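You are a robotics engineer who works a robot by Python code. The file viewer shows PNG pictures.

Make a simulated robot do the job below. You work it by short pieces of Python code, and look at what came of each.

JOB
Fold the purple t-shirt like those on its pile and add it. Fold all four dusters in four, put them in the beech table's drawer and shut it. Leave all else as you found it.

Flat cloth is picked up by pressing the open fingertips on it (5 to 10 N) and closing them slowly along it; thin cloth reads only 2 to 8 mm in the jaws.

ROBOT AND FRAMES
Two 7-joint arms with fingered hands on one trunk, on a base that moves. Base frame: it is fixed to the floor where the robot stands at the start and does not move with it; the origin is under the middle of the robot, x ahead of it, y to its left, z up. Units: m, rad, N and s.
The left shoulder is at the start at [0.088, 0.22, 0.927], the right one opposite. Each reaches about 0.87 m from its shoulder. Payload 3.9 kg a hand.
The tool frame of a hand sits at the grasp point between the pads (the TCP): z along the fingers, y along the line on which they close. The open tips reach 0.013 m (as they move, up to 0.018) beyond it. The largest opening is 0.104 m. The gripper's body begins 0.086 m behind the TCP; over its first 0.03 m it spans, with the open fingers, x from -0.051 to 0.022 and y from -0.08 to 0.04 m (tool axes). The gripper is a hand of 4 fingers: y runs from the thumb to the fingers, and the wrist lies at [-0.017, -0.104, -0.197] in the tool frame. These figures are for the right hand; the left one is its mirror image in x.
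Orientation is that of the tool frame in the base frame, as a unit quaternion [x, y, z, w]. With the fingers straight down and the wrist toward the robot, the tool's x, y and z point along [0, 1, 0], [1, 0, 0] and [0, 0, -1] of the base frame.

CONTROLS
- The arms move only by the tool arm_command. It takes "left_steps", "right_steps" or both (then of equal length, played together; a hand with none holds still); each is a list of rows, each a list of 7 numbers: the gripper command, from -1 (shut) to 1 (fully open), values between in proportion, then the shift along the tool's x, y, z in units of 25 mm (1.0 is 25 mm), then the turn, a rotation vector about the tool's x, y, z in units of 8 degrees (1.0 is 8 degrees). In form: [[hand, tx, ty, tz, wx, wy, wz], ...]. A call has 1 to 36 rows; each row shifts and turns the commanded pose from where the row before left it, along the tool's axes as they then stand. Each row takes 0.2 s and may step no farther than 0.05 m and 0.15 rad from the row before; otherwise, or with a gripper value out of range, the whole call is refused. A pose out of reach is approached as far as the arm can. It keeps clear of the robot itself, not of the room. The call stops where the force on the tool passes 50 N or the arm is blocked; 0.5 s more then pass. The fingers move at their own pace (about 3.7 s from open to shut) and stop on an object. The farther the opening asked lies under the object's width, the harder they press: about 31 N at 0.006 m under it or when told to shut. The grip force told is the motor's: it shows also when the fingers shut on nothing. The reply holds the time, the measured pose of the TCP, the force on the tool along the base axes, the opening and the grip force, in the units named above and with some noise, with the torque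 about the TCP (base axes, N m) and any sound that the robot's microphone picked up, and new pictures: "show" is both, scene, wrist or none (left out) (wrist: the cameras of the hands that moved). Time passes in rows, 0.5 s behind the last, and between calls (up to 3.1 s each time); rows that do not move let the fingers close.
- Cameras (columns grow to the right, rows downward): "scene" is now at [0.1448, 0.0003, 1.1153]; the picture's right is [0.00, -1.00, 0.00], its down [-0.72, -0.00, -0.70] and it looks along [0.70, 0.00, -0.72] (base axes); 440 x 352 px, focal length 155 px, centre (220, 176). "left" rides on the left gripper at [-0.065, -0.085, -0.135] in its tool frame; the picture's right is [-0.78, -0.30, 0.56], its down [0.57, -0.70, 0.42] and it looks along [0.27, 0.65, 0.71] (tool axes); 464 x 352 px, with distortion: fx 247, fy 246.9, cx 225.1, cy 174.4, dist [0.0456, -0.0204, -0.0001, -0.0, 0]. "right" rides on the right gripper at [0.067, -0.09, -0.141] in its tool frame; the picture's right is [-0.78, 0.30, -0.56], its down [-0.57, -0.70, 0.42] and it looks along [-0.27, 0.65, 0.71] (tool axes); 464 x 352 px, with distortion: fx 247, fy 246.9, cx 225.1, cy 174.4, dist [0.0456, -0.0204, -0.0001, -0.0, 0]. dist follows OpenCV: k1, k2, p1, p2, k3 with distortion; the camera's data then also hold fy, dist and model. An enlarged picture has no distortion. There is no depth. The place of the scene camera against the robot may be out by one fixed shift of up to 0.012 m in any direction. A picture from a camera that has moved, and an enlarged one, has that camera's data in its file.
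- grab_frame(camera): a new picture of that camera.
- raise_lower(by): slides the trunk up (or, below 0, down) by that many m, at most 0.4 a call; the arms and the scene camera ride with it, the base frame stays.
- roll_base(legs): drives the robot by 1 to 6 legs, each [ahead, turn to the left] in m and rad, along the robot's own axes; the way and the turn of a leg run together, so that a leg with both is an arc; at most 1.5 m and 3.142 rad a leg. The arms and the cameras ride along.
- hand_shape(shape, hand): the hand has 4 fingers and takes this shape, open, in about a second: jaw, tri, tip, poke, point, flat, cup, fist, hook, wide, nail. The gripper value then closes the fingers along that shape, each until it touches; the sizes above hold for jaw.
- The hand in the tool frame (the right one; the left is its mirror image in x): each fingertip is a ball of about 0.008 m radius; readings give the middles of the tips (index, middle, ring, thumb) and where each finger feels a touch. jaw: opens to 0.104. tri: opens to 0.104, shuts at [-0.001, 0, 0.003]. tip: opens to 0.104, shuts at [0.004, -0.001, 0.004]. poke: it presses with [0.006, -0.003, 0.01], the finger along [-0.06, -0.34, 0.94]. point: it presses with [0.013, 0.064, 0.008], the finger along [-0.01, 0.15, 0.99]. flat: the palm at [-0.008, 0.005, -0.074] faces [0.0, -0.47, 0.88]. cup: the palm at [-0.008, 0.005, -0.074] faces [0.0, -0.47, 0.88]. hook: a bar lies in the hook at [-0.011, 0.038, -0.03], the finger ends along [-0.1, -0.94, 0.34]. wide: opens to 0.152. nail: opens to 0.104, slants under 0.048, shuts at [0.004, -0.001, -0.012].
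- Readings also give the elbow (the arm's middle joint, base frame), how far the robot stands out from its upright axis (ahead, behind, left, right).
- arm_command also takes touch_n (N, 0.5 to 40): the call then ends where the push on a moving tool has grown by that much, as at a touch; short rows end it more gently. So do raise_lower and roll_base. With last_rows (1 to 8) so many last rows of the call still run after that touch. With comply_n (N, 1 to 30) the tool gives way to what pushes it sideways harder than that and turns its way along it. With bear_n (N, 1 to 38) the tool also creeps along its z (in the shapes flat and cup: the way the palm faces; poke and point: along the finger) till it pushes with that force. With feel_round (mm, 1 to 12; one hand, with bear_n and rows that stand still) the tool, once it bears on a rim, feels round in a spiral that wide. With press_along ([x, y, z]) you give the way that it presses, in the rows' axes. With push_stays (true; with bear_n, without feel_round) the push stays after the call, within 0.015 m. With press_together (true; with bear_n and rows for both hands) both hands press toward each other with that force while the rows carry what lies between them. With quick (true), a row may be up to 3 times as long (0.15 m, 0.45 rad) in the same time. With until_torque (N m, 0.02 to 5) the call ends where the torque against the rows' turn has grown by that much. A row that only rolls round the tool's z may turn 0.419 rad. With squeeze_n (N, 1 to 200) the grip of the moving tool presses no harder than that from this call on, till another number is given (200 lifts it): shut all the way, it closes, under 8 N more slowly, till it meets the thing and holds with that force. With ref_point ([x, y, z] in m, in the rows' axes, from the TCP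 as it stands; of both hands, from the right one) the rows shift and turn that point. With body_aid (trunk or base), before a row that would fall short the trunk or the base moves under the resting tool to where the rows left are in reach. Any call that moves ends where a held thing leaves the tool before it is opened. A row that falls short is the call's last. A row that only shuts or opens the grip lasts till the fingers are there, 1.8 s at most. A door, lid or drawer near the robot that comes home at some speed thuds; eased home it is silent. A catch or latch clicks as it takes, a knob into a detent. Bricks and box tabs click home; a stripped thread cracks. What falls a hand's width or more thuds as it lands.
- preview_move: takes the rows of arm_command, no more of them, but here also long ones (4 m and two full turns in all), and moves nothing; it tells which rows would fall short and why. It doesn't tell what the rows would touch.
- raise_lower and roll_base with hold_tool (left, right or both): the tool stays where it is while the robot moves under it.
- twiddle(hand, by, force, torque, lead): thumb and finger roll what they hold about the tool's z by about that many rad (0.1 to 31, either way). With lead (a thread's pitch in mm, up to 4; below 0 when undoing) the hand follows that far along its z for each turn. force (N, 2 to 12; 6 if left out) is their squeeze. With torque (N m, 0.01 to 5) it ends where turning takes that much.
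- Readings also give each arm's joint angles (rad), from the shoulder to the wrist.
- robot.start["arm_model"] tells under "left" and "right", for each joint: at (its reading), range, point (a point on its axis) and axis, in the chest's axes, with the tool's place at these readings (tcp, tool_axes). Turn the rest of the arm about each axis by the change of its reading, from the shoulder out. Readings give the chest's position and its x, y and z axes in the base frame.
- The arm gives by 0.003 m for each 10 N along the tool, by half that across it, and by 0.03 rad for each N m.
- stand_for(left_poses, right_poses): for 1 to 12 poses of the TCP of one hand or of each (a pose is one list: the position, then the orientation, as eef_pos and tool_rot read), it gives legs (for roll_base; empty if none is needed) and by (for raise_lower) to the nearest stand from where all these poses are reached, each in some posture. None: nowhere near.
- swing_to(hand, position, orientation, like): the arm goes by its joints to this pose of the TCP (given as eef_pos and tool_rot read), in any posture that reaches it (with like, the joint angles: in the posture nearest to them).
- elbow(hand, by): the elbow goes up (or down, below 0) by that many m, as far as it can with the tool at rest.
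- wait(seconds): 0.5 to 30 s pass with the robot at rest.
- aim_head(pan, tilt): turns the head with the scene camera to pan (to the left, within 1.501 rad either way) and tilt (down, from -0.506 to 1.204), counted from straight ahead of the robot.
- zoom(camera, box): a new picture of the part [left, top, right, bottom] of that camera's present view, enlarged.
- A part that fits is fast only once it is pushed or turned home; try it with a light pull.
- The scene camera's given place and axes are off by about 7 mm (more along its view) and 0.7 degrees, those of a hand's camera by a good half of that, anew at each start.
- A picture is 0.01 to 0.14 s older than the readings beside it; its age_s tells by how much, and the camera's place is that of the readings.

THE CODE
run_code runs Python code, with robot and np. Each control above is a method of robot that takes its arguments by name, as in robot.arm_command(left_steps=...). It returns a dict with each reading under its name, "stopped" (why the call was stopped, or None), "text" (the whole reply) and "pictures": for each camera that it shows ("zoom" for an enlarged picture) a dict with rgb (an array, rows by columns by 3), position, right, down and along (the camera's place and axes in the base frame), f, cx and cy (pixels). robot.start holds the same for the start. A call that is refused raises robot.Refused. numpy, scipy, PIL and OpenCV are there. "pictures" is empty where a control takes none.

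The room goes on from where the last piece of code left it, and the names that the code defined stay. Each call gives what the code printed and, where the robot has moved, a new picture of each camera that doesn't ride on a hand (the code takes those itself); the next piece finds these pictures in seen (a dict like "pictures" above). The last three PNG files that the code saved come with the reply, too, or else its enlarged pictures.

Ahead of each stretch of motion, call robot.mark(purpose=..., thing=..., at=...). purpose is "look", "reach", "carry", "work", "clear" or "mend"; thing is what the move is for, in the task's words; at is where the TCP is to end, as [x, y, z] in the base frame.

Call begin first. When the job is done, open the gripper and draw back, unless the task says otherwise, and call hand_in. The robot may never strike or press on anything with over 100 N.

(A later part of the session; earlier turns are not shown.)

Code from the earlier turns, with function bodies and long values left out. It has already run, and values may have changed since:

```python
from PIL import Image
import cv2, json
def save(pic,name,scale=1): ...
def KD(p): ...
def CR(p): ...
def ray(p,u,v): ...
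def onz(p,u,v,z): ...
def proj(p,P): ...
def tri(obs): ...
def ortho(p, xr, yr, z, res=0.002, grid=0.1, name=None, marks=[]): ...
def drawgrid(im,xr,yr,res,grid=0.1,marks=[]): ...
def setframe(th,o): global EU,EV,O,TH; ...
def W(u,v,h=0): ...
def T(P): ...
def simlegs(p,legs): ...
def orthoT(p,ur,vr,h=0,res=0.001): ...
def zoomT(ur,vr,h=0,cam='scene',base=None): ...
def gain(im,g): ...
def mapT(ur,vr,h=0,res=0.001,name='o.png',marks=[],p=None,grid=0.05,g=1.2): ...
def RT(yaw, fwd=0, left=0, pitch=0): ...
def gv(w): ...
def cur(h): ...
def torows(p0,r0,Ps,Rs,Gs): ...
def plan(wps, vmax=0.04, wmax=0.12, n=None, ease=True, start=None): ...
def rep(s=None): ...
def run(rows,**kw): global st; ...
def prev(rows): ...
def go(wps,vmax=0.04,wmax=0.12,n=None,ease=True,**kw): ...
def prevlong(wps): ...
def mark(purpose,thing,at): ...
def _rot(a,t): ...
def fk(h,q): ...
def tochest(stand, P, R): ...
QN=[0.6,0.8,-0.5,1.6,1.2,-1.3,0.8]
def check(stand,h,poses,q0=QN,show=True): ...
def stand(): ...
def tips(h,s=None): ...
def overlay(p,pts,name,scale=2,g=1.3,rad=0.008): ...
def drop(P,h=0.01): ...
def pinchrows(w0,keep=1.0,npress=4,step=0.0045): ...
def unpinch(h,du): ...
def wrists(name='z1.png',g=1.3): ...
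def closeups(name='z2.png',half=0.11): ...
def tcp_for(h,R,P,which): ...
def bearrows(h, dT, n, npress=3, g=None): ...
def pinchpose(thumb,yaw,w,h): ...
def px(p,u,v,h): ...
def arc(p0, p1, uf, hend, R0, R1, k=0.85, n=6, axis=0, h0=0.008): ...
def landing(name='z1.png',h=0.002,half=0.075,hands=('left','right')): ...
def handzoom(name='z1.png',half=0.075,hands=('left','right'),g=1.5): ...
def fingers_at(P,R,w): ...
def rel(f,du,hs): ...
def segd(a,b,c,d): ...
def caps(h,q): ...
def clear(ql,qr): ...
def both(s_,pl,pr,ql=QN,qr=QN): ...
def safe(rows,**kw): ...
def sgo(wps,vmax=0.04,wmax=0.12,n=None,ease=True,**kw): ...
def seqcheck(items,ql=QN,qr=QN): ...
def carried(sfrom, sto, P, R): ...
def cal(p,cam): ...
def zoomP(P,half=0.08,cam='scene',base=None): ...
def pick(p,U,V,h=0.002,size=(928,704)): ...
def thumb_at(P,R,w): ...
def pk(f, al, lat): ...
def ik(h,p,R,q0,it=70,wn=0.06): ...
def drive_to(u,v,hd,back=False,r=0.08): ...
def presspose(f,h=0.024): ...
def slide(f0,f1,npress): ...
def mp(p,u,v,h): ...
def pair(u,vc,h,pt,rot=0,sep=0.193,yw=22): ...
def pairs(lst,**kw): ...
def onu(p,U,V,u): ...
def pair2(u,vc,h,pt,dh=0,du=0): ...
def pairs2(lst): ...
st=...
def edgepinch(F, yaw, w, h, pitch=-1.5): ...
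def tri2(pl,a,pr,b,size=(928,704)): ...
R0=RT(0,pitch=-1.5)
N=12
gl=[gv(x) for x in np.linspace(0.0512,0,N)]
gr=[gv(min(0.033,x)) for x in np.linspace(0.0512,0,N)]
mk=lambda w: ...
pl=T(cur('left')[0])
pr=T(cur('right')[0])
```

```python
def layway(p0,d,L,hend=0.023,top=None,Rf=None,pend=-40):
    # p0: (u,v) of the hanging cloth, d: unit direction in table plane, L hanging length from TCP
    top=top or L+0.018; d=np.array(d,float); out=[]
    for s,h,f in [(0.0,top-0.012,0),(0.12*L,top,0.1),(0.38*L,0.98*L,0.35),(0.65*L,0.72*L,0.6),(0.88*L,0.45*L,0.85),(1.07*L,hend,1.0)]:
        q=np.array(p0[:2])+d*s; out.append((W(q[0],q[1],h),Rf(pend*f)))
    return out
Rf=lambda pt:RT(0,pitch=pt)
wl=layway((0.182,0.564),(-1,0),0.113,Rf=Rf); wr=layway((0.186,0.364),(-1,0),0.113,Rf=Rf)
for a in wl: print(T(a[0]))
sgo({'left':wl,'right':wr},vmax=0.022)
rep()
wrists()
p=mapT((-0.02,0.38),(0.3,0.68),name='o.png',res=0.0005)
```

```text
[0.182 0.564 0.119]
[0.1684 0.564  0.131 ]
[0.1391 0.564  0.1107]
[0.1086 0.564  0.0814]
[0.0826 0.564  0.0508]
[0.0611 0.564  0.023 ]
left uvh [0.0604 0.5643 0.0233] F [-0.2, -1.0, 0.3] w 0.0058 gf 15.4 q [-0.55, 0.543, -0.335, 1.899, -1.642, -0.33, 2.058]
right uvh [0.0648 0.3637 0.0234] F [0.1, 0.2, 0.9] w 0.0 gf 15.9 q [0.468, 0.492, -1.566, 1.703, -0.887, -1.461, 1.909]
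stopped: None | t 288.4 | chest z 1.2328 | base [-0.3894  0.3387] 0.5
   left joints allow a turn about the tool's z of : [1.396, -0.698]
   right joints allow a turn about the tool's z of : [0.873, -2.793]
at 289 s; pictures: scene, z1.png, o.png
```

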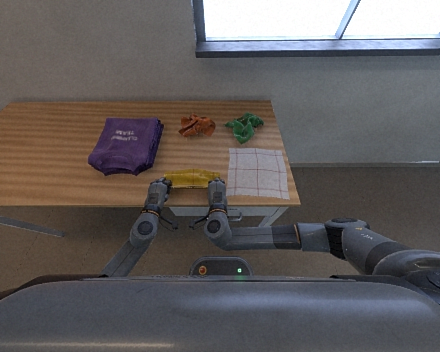

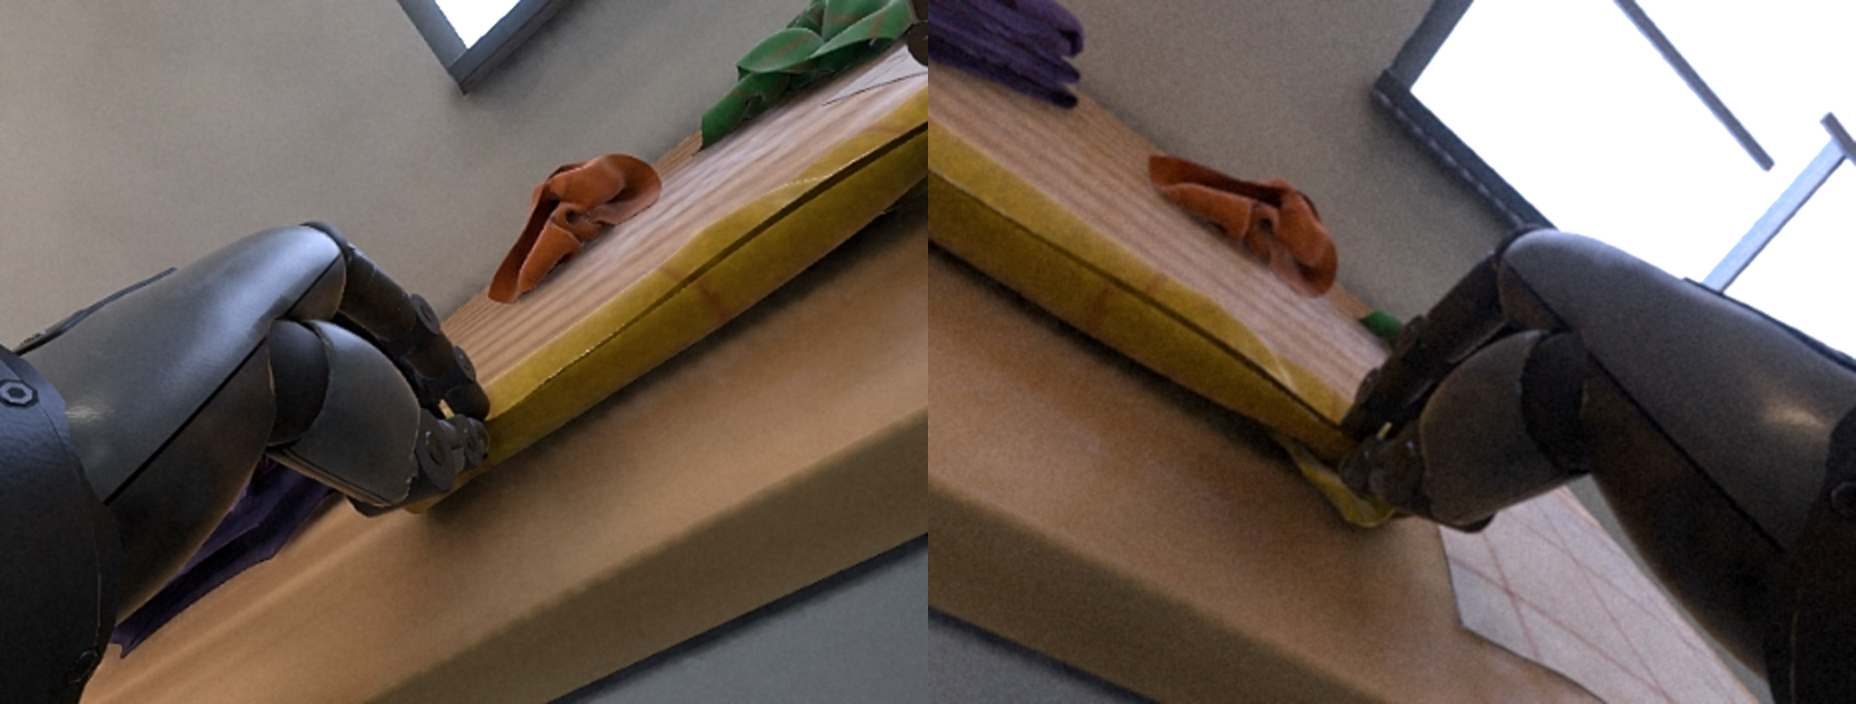

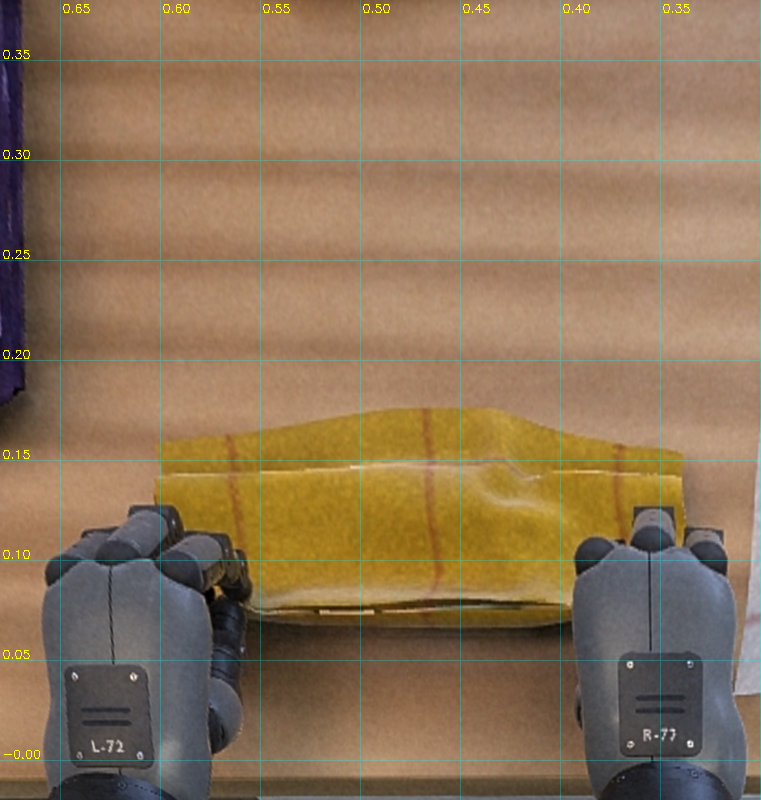

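```python
p=zoomP(W(0.12,0.465,0.01),0.13); overlay(p,[],'z2.png',scale=3,g=1.4)
pa=zoomP(W(0.1,0.42,0.01),0.07,cam='right'); pb=zoomP(W(0.1,0.50,0.01),0.07,cam='left')
Image.fromarray(np.hstack([cv2.resize(overlay(pb,[],None,g=1.8),(928,704)),cv2.resize(overlay(pa,[],None,g=1.8),(928,704))])).save('z1.png')
```

```text
at 289 s; pictures: z2.png, z1.png
```

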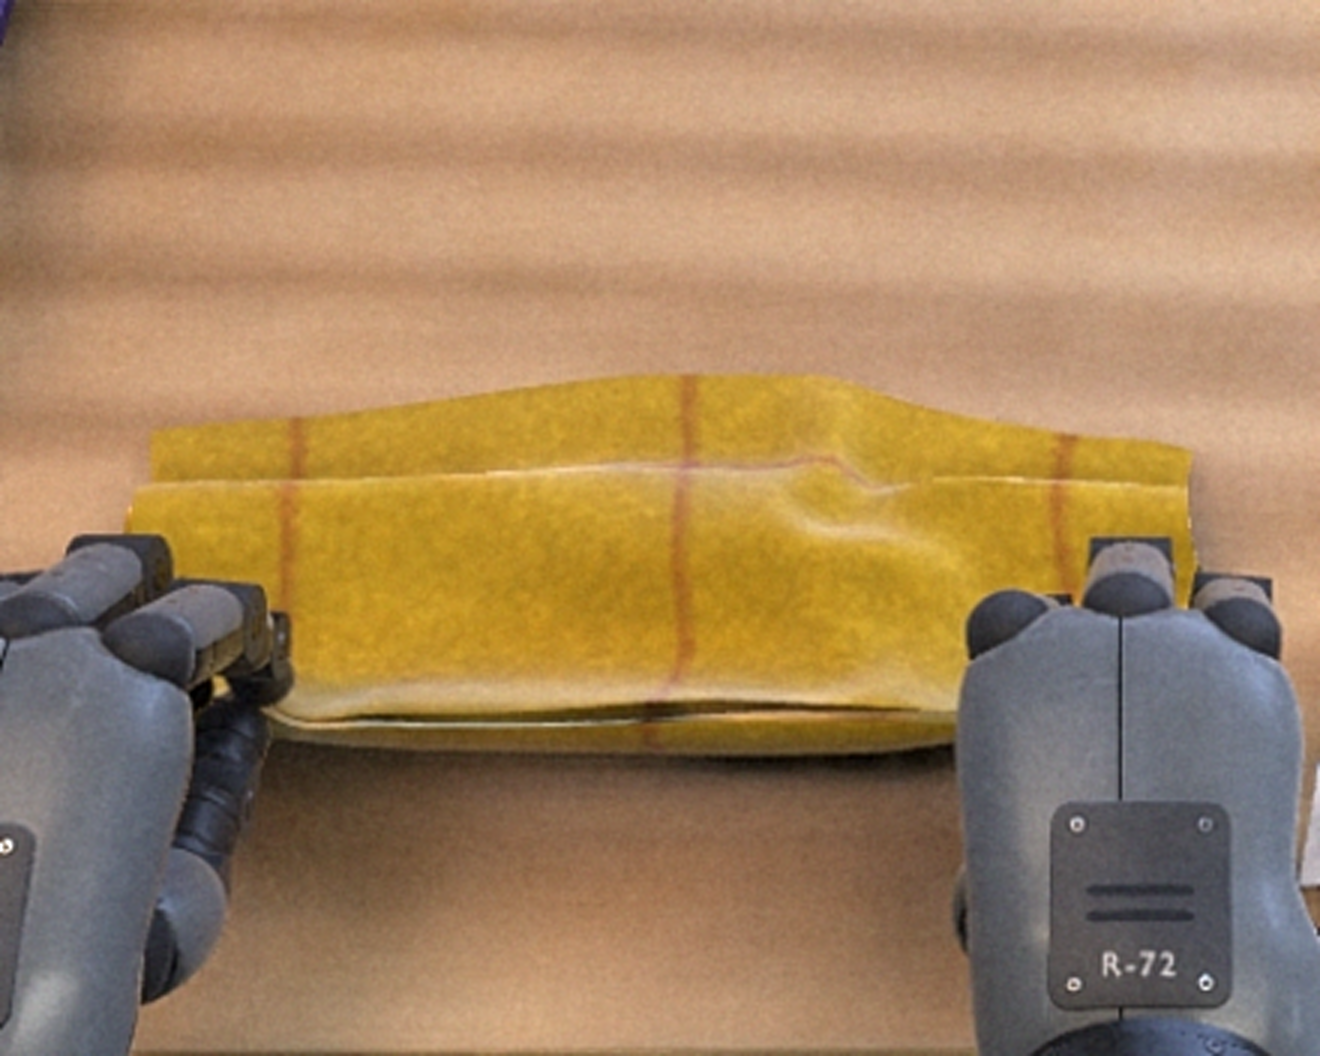

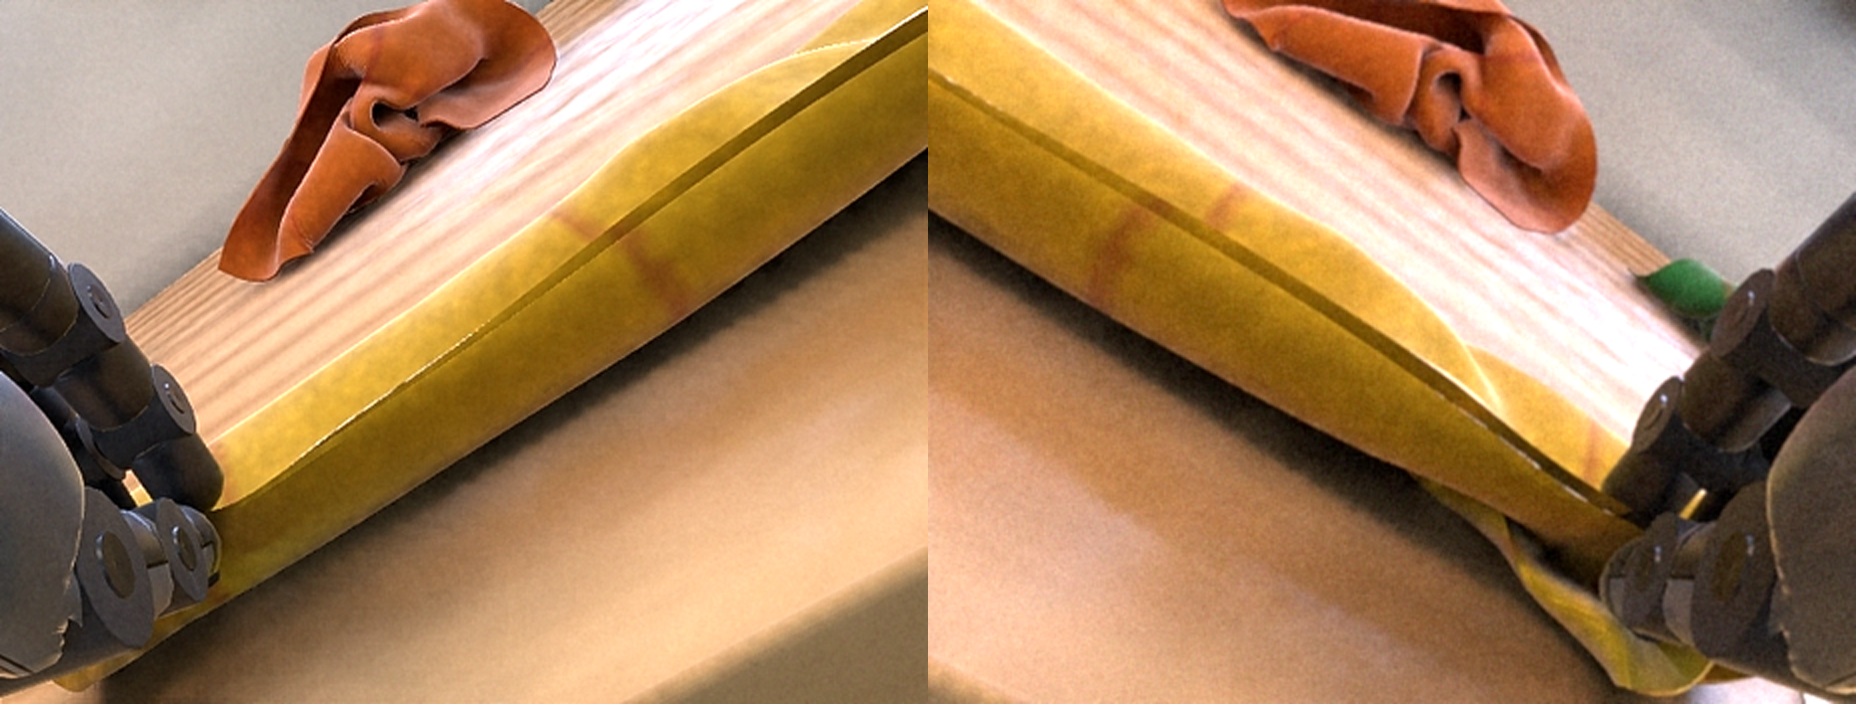

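```python
mark('mend','yellow duster',W(0.27,0.564,0.15))
Ra=RT(0,pitch=-30)
sgo({'left':[(W(0.11,0.565,0.09),RT(0,pitch=-36),-1),(W(0.19,0.565,0.145),RT(0,pitch=-32),-1),(W(0.27,0.565,0.15),Ra,-1)],
     'right':[(W(0.113,0.363,0.09),RT(0,pitch=-36),-1),(W(0.193,0.363,0.145),RT(0,pitch=-32),-1),(W(0.273,0.363,0.15),Ra,-1)]},vmax=0.03)
rep()
wrists()
p=zoomP(W(0.27,0.465,0.08),0.17); overlay(p,[],'z2.png',scale=3,g=1.4)
```

```text
left uvh [0.2698 0.5644 0.1509] F [-0.4, -2.7, -0.1] w 0.0058 gf 16.0 q [0.257, 0.759, -0.557, 1.85, -0.155, -0.787, 1.059]
right uvh [0.2736 0.363  0.1509] F [0.3, 2.1, -0.2] w 0.0 gf 16.2 q [0.824, 0.463, -1.183, 1.585, -0.25, -1.201, 1.515]
stopped: None | t 291.5 | chest z 1.2326 | base [-0.3894  0.3387] 0.5
   left joints allow a turn about the tool's z of : [0.873, -0.524]
   right joints allow a turn about the tool's z of : [0.873, -1.745]
at 292 s; pictures: scene, z1.png, z2.png
```

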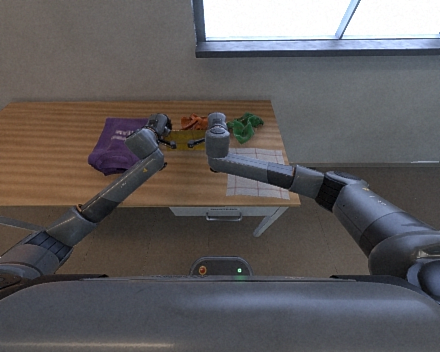

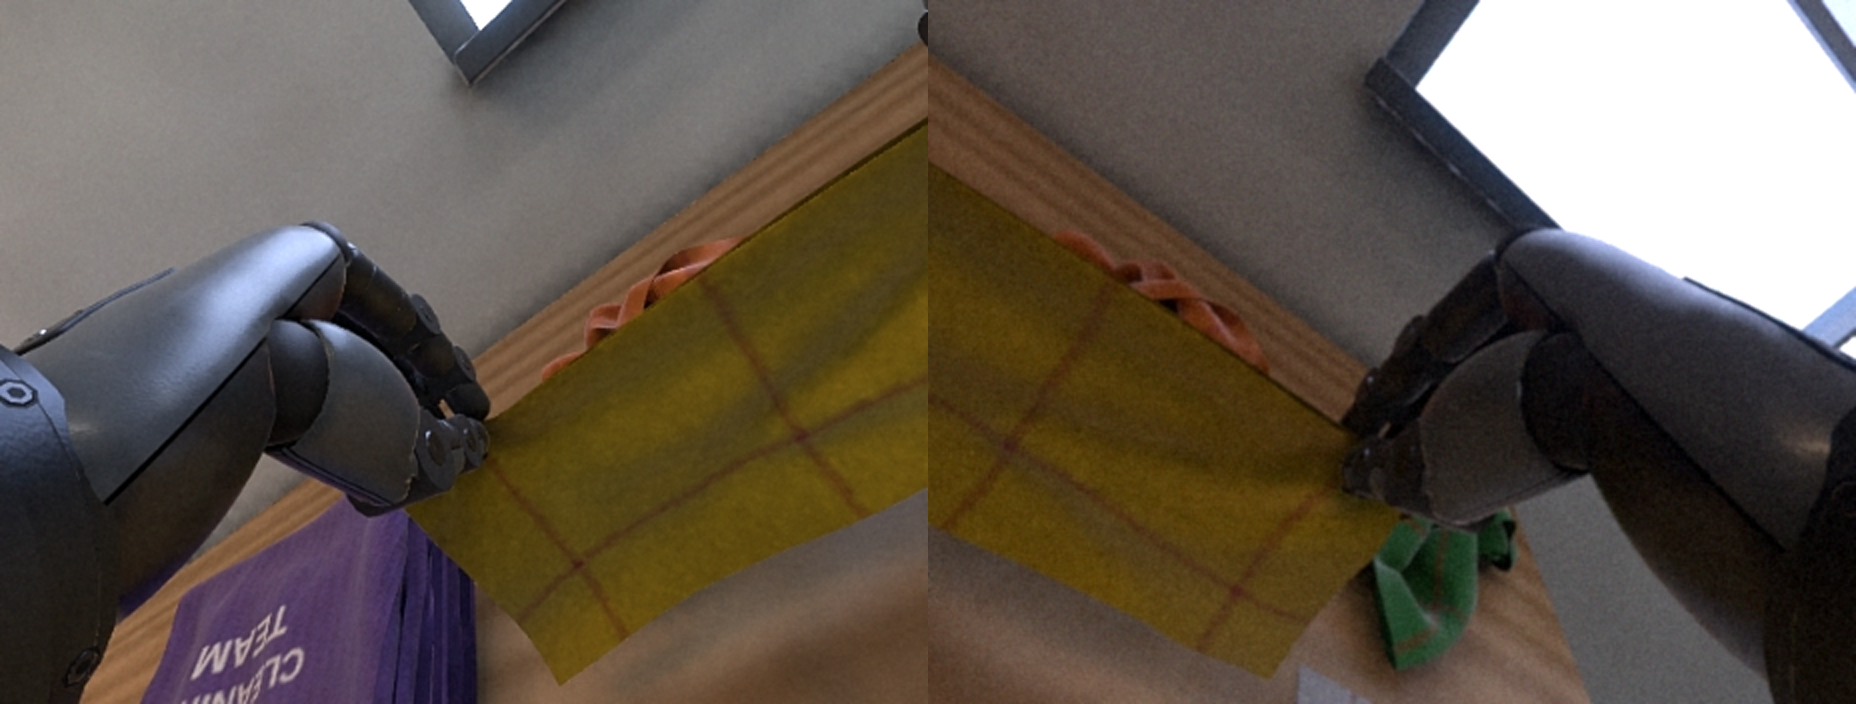

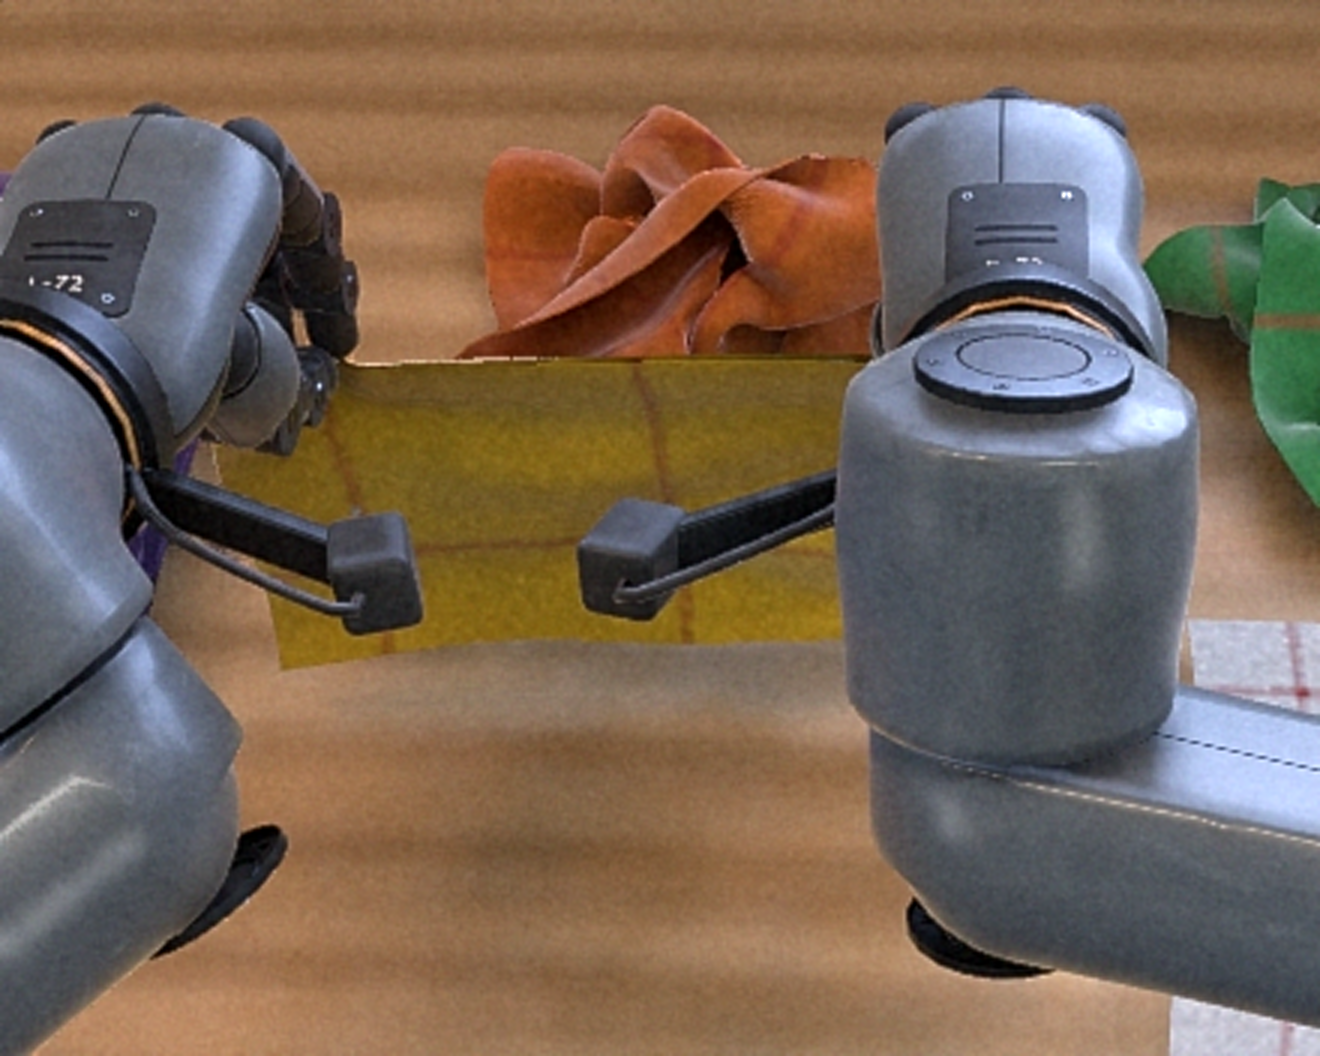

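```python
l_=cal(robot.grab_frame(camera='left')['pictures']['left'],'left'); r_=cal(robot.grab_frame(camera='right')['pictures']['right'],'right')
for nm,obs in [('corner L',[(l_,280,343),(p,282/3,668/3)]),('line L',[(l_,312.5,318.5),(p,385/3,655/3)]),('mid',[(l_,434,258.5),(p,688/3,643/3)]),('midR',[(r_,8.5,265),(p,688/3,643/3)]),('cross mid',[(l_,400.5,218.5),(p,675/3,540/3)]),('top mid',[(l_,352,139),(p,637/3,362/3)])]:
    X,e=tri(obs); print(nm,T(X),e)
```

```text
corner L [0.2667 0.6061 0.0251] [0.0024, 0.0024]
line L [ 0.3034  0.5855 -0.0114] [0.0016, 0.0016]
mid [0.2867 0.4681 0.0147] [0.0008, 0.0008]
midR [0.2538 0.46   0.0499] [0.0006, 0.0006]
cross mid [0.3018 0.4694 0.0497] [0.0008, 0.0008]
top mid [0.2907 0.4687 0.1375] [0.0018, 0.0018]
at 292 s; pictures: none, as the robot has not moved
```

```python
def way(v,du=0):
    return [(W(u+du,v,h),RT(0,pitch=pt),-1) for u,h,pt in [(0.268,0.126,-33),(0.205,0.109,-36),(0.14,0.094,-38),(0.092,0.062,-40),(0.057,0.023,-40)]]
mark('work','yellow duster',W(0.057,0.563,0.023))
sgo({'left':way(0.563),'right':way(0.365,0.003)},vmax=0.02)
rep()
wrists(g=1.6)
p=mapT((-0.02,0.25),(0.3,0.68),name='o.png',res=0.0004)
```

```text
left uvh [0.0564 0.5635 0.0239] F [-0.1, -0.7, 0.2] w 0.0058 gf 15.9 q [-0.585, 0.483, -0.283, 1.908, -1.752, -0.265, 2.114]
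right uvh [0.0588 0.3652 0.0233] F [0.3, 0.0, 0.4] w 0.0 gf 16.1 q [0.449, 0.483, -1.56, 1.709, -0.901, -1.466, 1.89]
stopped: None | t 296.0 | chest z 1.2324 | base [-0.3894  0.3387] 0.5
   left joints allow a turn about the tool's z of : [1.396, -0.698]
   right joints allow a turn about the tool's z of : [0.873, -2.793]
at 296 s; pictures: scene, z1.png, o.png
```

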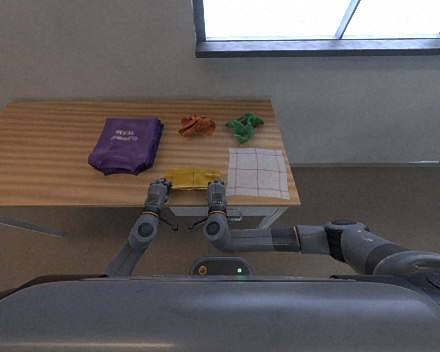

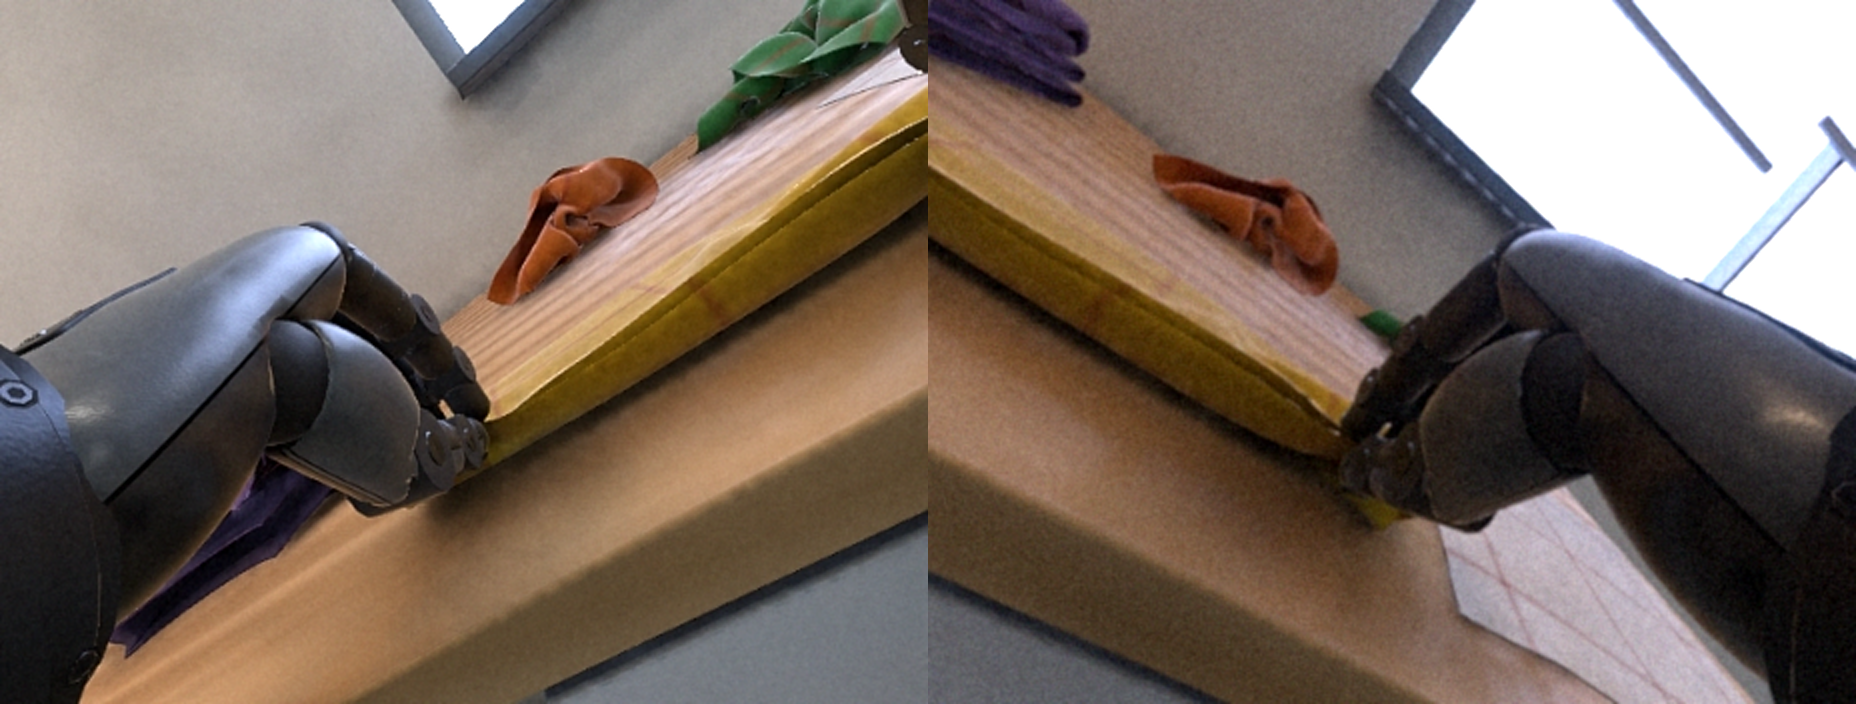

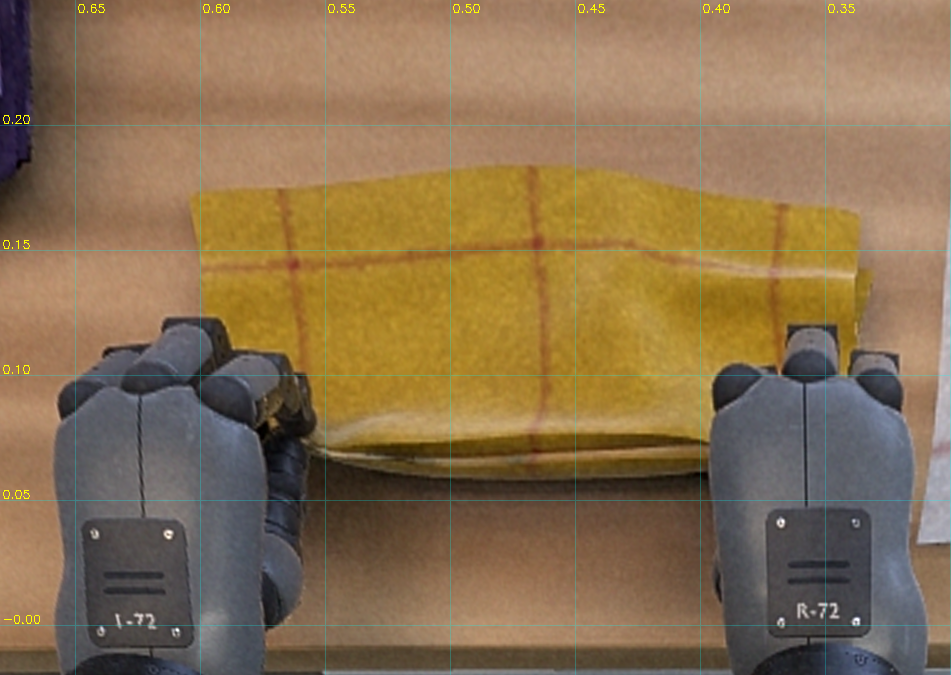

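```python
print(QN)
S=(-0.53,0.338,0.5,1.2324)
ql=np.array(st['left_joint angles']); qr=np.array(st['right_joint angles'])
items=[]
for nm,u,h,pt in [('off',-0.05,0.125,-25),('low',-0.04,0.055,-15),('edge',0.0,0.035,-5),('mid',0.08,0.026,3),('end',0.15,0.022,8)]:
    items.append((nm,S,(W(u,0.563,h),RT(0,pitch=pt)),(W(u,0.365,h),RT(0,pitch=pt))))
seqcheck(items,ql,qr)
print('left edge grip, yaw 0'); check(S,'left',[(W(-0.002,0.47,0),RT(0,pitch=-48)),(W(-0.023,0.47,0.019),RT(0,pitch=-48)),(W(0.09,0.47,0.12),RT(0,pitch=-25)),(W(0.205,0.47,0.025),RT(0,pitch=5))],ql)
print('right edge grip, yaw 0'); _=check(S,'right',[(W(-0.002,0.47,0),RT(0,pitch=-48)),(W(-0.023,0.47,0.019),RT(0,pitch=-48)),(W(0.09,0.47,0.12),RT(0,pitch=-25)),(W(0.205,0.47,0.025),RT(0,pitch=5))],qr)
print('left twist'); _=check(S,'left',[(W(0.095,0.47,0.02),RT(y)) for y in (-90,-60,-30,0,20)],ql)
print('right twist'); _=check(S,'right',[(W(0.095,0.47,0.02),RT(y)) for y in (90,60,30,0,-20)],qr)
```

```text
[0.6, 0.8, -0.5, 1.6, 1.2, -1.3, 0.8]
off      err 0.000 mg 0.18 0.53 arm 0.014 tor -0.000 [-0.26  0.94 -0.51  2.33 -0.35 -0.87  1.18] [ 0.11  0.22 -1.01  1.99 -0.74 -1.32  1.09]
low      err 0.000 mg 0.34 0.43 arm 0.014 tor -0.026 [-0.15  0.88 -0.59  2.17 -0.18 -0.9   1.08] [-0.02  0.03 -0.85  1.81 -0.69 -1.18  0.93]
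edge     err 0.000 mg 0.49 0.36 arm 0.014 tor -0.011 [ 0.07  0.8  -0.6   2.02  0.13 -1.04  0.9 ] [ 0.15 -0.04 -0.73  1.66 -0.46 -1.27  0.82]
mid      err 0.000 mg 0.83 0.37 arm 0.014 tor 0.049 [ 0.36  0.65 -0.59  1.68  0.37 -1.13  0.71] [ 0.5  -0.03 -0.63  1.32 -0.14 -1.28  0.81]
end      err 0.000 mg 0.88 0.36 arm 0.014 tor 0.114 [ 0.62  0.5  -0.58  1.27  0.49 -1.13  0.54] [ 0.83 -0.04 -0.61  0.88  0.12 -1.16  0.79]
left edge grip, yaw 0
   l [-0.    0.47  0.  ] err 0.000 q [-0.18  0.4  -0.58  1.55 -1.8  -0.56  2.17] margin 0.81 j2 elbow [ 0.04  0.32 -0.27]
   l [-0.02  0.47  0.02] err 0.000 q [-0.24  0.44 -0.6   1.67 -1.73 -0.58  2.09] margin 0.85 j2 elbow [ 0.02  0.33 -0.27]
   l [0.09 0.47 0.12] err 0.000 q [ 0.19  0.38 -0.56  1.86 -0.31 -0.97  0.85] margin 0.65 j4 elbow [ 0.15  0.31 -0.26]
   l [0.2  0.47 0.03] err 0.000 q [ 0.83  0.22 -0.56  0.89  0.33 -1.02  0.57] margin 0.62 j2 elbow [ 0.31  0.23 -0.17]
right edge grip, yaw 0
   r [-0.    0.47  0.  ] err 0.000 q [ 0.18 -0.11 -0.96  1.   -1.63 -1.    1.97] margin 0.29 j2 elbow [ 0.14 -0.16 -0.28]
   r [-0.02  0.47  0.02] err 0.000 q [ 0.01 -0.16 -0.85  1.13 -1.81 -0.91  1.9 ] margin 0.24 j2 elbow [ 0.09 -0.16 -0.28]
   r [0.09 0.47 0.12] err 0.000 q [ 0.48 -0.2  -0.77  1.27 -0.72 -1.11  1.12] margin 0.21 j2 elbow [ 0.21 -0.13 -0.24]
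   r [0.2  0.47 0.03] err 0.034 q [ 1.44 -0.14 -2.09  0.46  1.5  -0.67  1.25] margin 0.26 j2 elbow [ 0.34 -0.09 -0.07]
left twist
   l [0.1  0.47 0.02] err 0.000 q [ 0.84  0.47 -0.59  0.66 -1.63  1.3   1.53] margin 0.62 j4 elbow [ 0.32  0.3  -0.15]
   l [0.1  0.47 0.02] err 0.000 q [ 0.65  0.59 -0.57  1.04 -1.78  1.    2.18] margin 0.83 j7 elbow [ 0.27  0.35 -0.18]
   l [0.1  0.47 0.02] err 0.000 q [ 0.47  0.51 -0.36  1.32 -2.36  0.99  2.88] margin 0.12 j7 elbow [ 0.23  0.34 -0.21]
   l [0.1  0.47 0.02] err 0.088 q [ 0.29  0.04  0.03  1.56 -2.85  1.17  2.99] margin 0.01 j5 elbow [ 0.18  0.23 -0.27]
   l [0.1  0.47 0.02] err 0.219 q [ 0.17 -0.24  0.13  1.79 -2.85  1.16  2.99] margin 0.01 j5 elbow [ 0.15  0.16 -0.27]
right twist
   r [0.1  0.47 0.02] err 0.073 q [ 1.28 -0.03 -2.05  0.31 -0.21  0.94  1.58] margin 0.28 j4 elbow [ 0.34 -0.13 -0.11]
   r [0.1  0.47 0.02] err 0.000 q [ 1.09  0.18 -1.14  0.65 -1.64  0.7   2.55] margin 0.45 j7 elbow [ 0.35 -0.2  -0.12]
   r [0.1  0.47 0.02] err 0.037 q [ 0.7  -0.11 -0.31  0.99 -2.85  0.98  2.99] margin 0.01 j5 elbow [ 0.27 -0.16 -0.21]
   r [0.1  0.47 0.02] err 0.231 q [ 0.42 -0.32 -0.19  1.38 -2.85  1.04  2.99] margin 0.01 j5 elbow [ 0.2  -0.12 -0.24]
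   r [0.1  0.47 0.02] err 0.263 q [ 0.18 -0.39 -0.1   1.6  -2.85  0.95  2.99] margin 0.01 j5 elbow [ 0.14 -0.11 -0.26]
at 296 s; pictures: none, as the robot has not moved
```

```python
mark('mend','yellow duster',W(-0.05,0.563,0.125))
ok=sgo({'left':[(W(0.075,0.563,0.075),RT(0,pitch=-32),-1),(W(0.095,0.563,0.125),RT(0,pitch=-25),-1)],'right':[(W(0.077,0.365,0.075),RT(0,pitch=-32),-1),(W(0.097,0.365,0.125),RT(0,pitch=-25),-1)]},vmax=0.03)
if ok:
    st=robot.roll_base(legs=[[-0.14,0.0]])
rep()
wrists(g=1.6)
def eway(v):
    return [(W(u,v,h),RT(0,pitch=pt),-1) for u,h,pt in [(-0.04,0.06,-15),(0.0,0.037,-5),(0.08,0.027,3),(0.15,0.022,8)]]
vl=T(cur('left')[0])[1]; vr=T(cur('right')[0])[1]
rows=plan({'left':eway(vl),'right':eway(vr)},vmax=0.025); print(prev(rows)[:600])
```

```text
left uvh [-0.0436  0.5623  0.1243] F [0.0, -1.7, 0.1] w 0.0058 gf 16.4 q [-0.283, 0.852, -0.475, 2.327, -0.335, -0.873, 1.082]
right uvh [-0.0426  0.3634  0.1245] F [-0.2, 1.0, -0.2] w 0.0 gf 15.7 q [0.546, 0.517, -1.304, 2.042, -0.435, -1.538, 1.496]
stopped: None | t 300.2 | chest z 1.2324 | base [-0.5299  0.3385] 0.2
every row is in reach
left fingertips at the last pose, as now bent (base frame): [[0.722, 0.213, 0.821], [0.721, 0.232, 0.821], [0.722, 0.251, 0.825], [0.71, 0.221, 0.826]]
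right fingertips at the last pose, as now bent (base frame): [[0.701, 0.03, 0.821], [0.699, 0.012, 0.819], [0.693, -0.005, 0.824], [0.685, 0.023, 0.823]]
at 303 s; pictures: scene, z1.png
```

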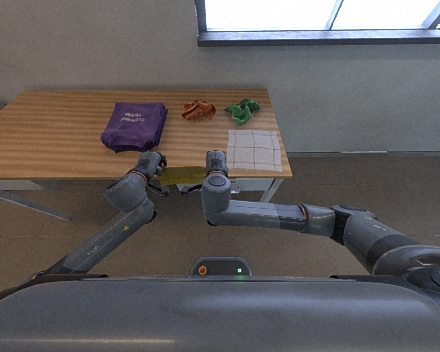

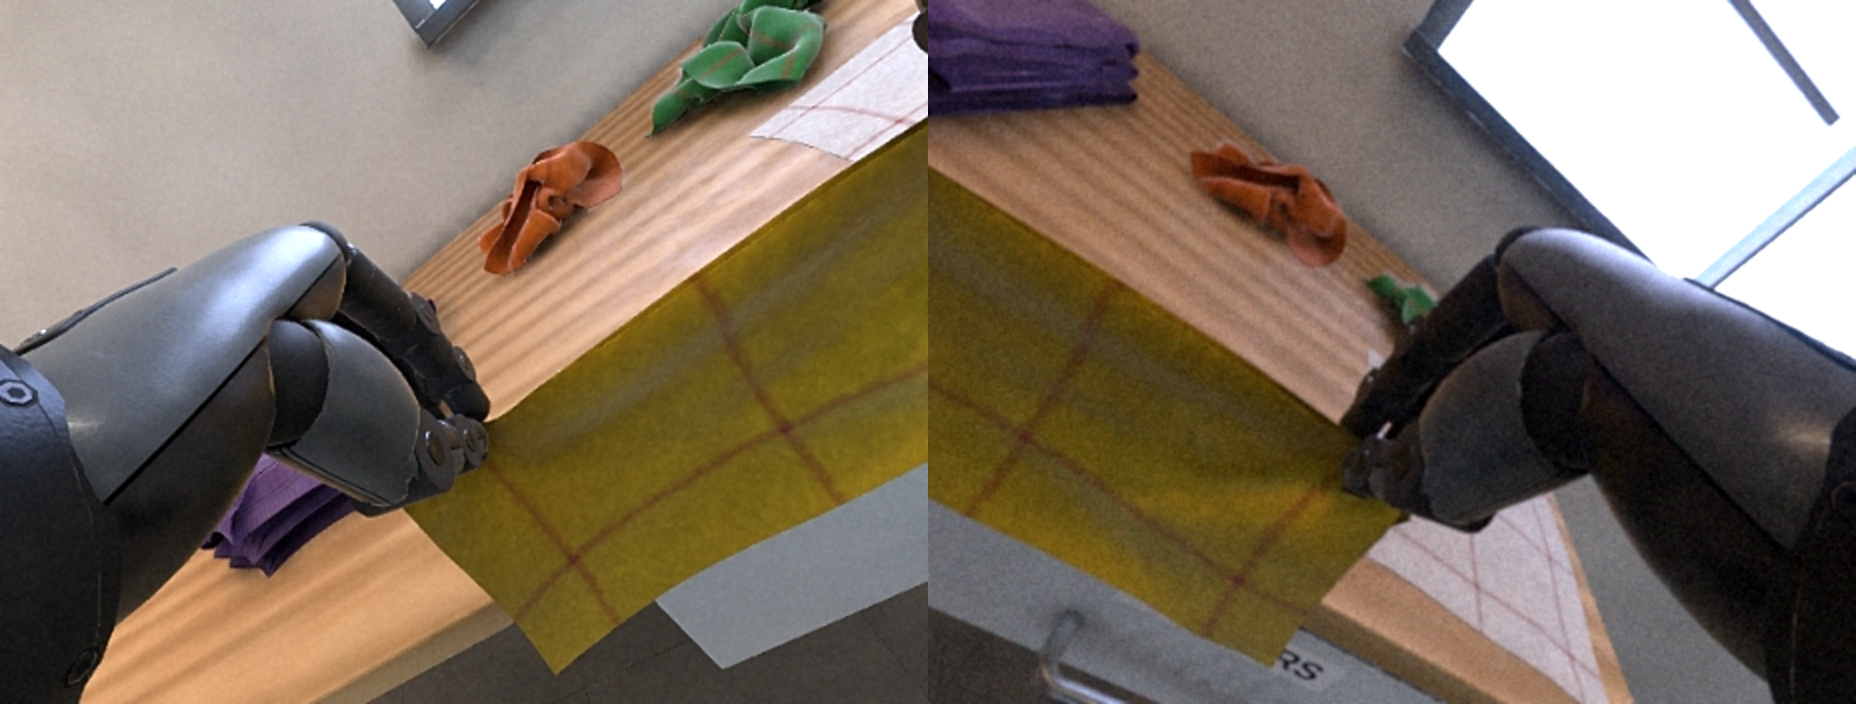

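```python
def eway(v):
    return [(W(u,v,h),RT(0,pitch=pt),-1) for u,h,pt in [(-0.058,0.095,-17),(-0.05,0.055,-12),(0.0,0.037,-4),(0.08,0.027,3),(0.15,0.022,8)]]
mark('work','yellow duster',W(0.15,0.562,0.022))
sgo({'left':eway(vl-0.0005),'right':eway(vr+0.0005)},vmax=0.022)
rep()
wrists(g=1.4)
p=mapT((-0.05,0.25),(0.28,0.68),name='o.png',res=0.0004)
```

```text
left uvh [0.1493 0.561  0.023 ] F [-0.5, -0.6, 0.1] w 0.0058 gf 16.0 q [0.641, 0.6, -0.689, 1.319, 0.569, -1.101, 0.632]
right uvh [0.1492 0.3636 0.0227] F [0.1, 0.8, 0.5] w 0.0 gf 16.2 q [0.953, 0.168, -1.023, 0.983, 0.476, -1.127, 1.019]
stopped: None | t 306.2 | chest z 1.2326 | base [-0.5299  0.3385] 0.2
   left joints allow a turn about the tool's z of : [1.047, -0.524]
   right joints allow a turn about the tool's z of : [0.698, -1.047]
at 306 s; pictures: scene, z1.png, o.png
```

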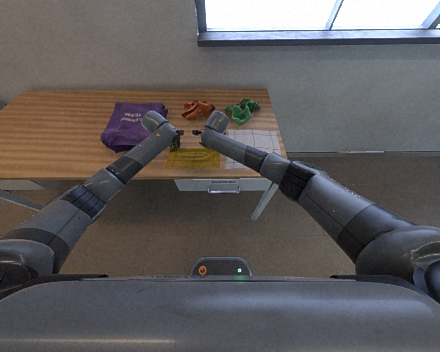

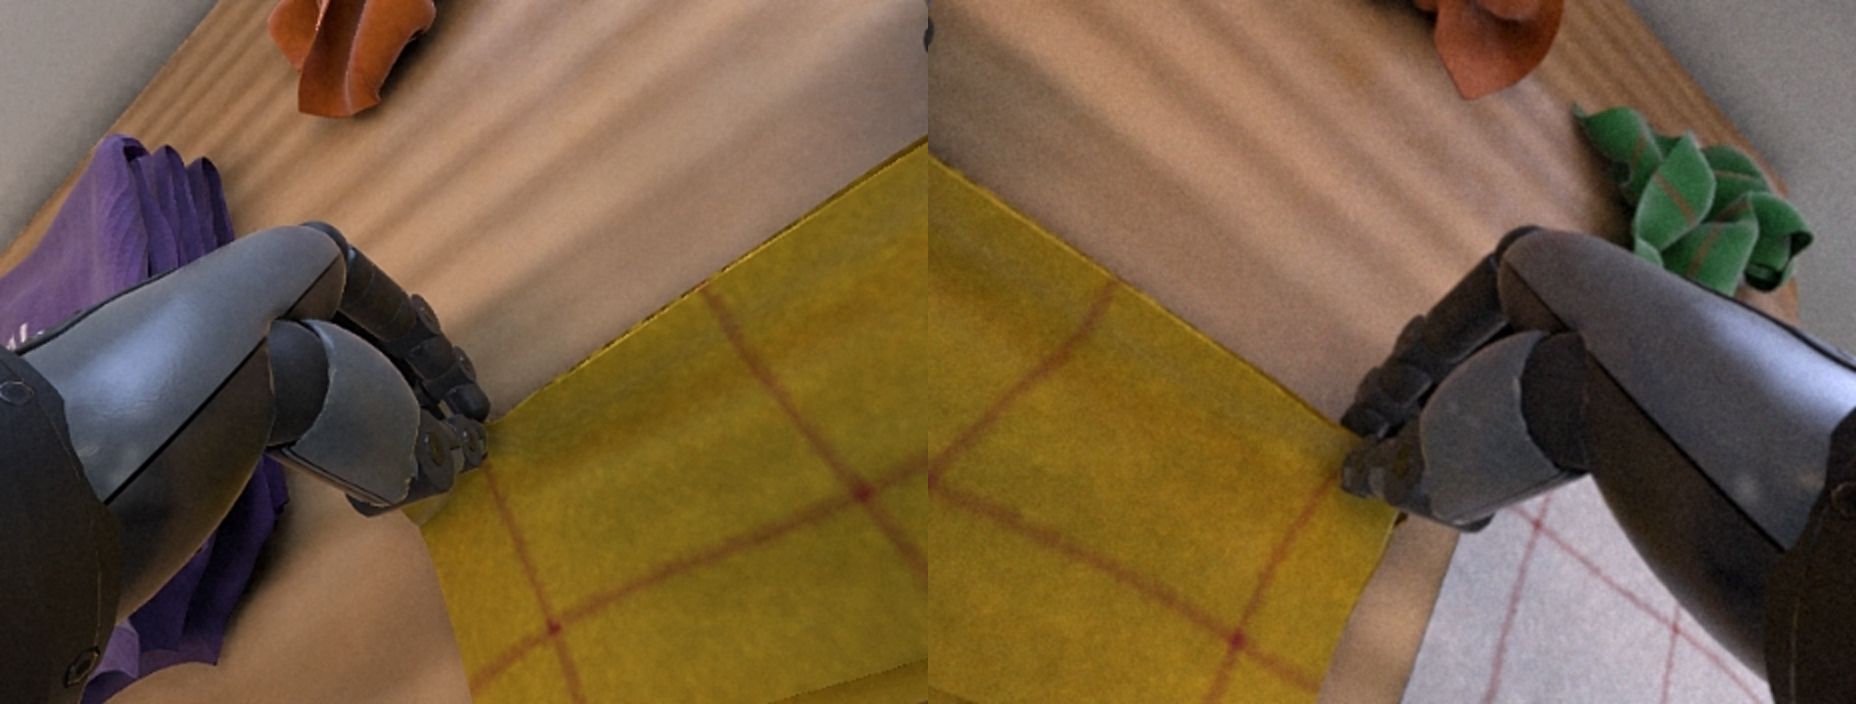

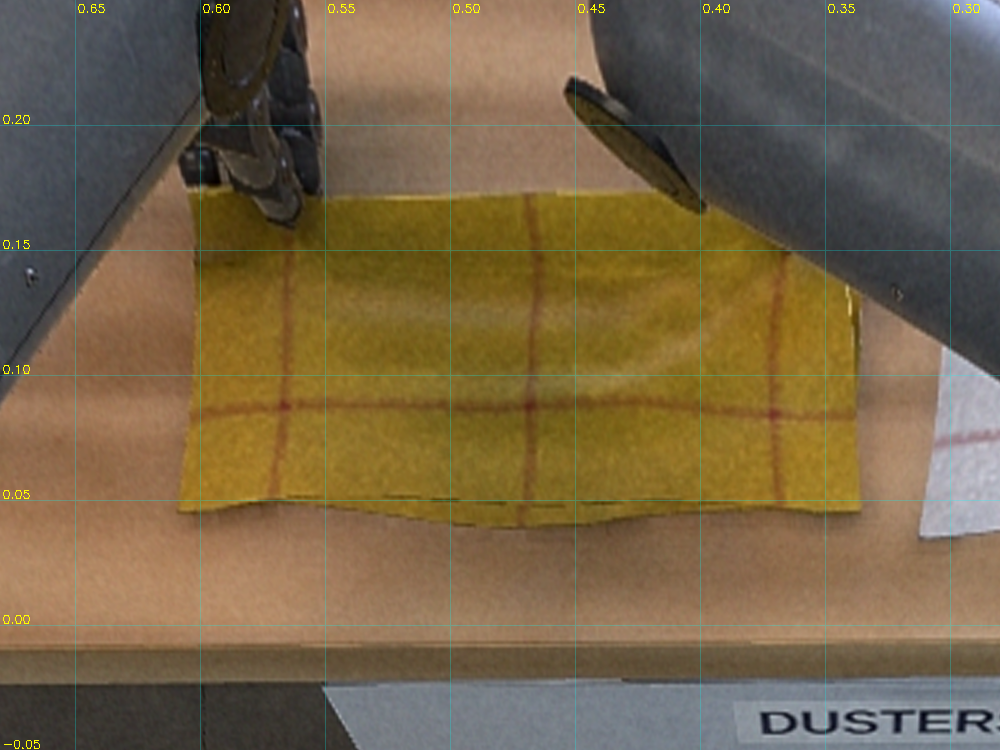

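```python
mark('clear','yellow duster',W(0.15,0.562,0.09))
wp={}
for h in ('left','right'):
    th=T(tips(h)[3]); R=RT(0,pitch=3)
    wp[h]=[(thumb_at(W(th[0],th[1],th[2]+0.006),R,0.022),R,gv(0.022)),(thumb_at(W(th[0]-0.002,th[1],th[2]+0.014),R,0.04),R,gv(0.04)),(thumb_at(W(th[0]-0.008,th[1],th[2]+0.06),RT(0),0.05),RT(0),gv(0.05))]
sgo(wp,vmax=0.02)
rep()
wrists(g=1.4)
p=mapT((-0.05,0.25),(0.28,0.68),name='o.png',res=0.0004)
```

```text
left uvh [0.1709 0.5611 0.085 ] F [-0.2, 0.0, -0.3] w 0.048 gf 0.1 q [0.644, 0.66, -0.653, 1.447, 0.513, -1.093, 0.679]
right uvh [0.1648 0.3621 0.0824] F [0.1, -0.5, 0.2] w 0.0477 gf 0.1 q [0.962, 0.258, -1.018, 1.173, 0.384, -1.18, 1.093]
stopped: None | t 308.7 | chest z 1.2325 | base [-0.5299  0.3385] 0.2
   left joints allow a turn about the tool's z of : [1.396, -0.524]
   right joints allow a turn about the tool's z of : [0.698, -1.396]
at 309 s; pictures: scene, z1.png, o.png
```

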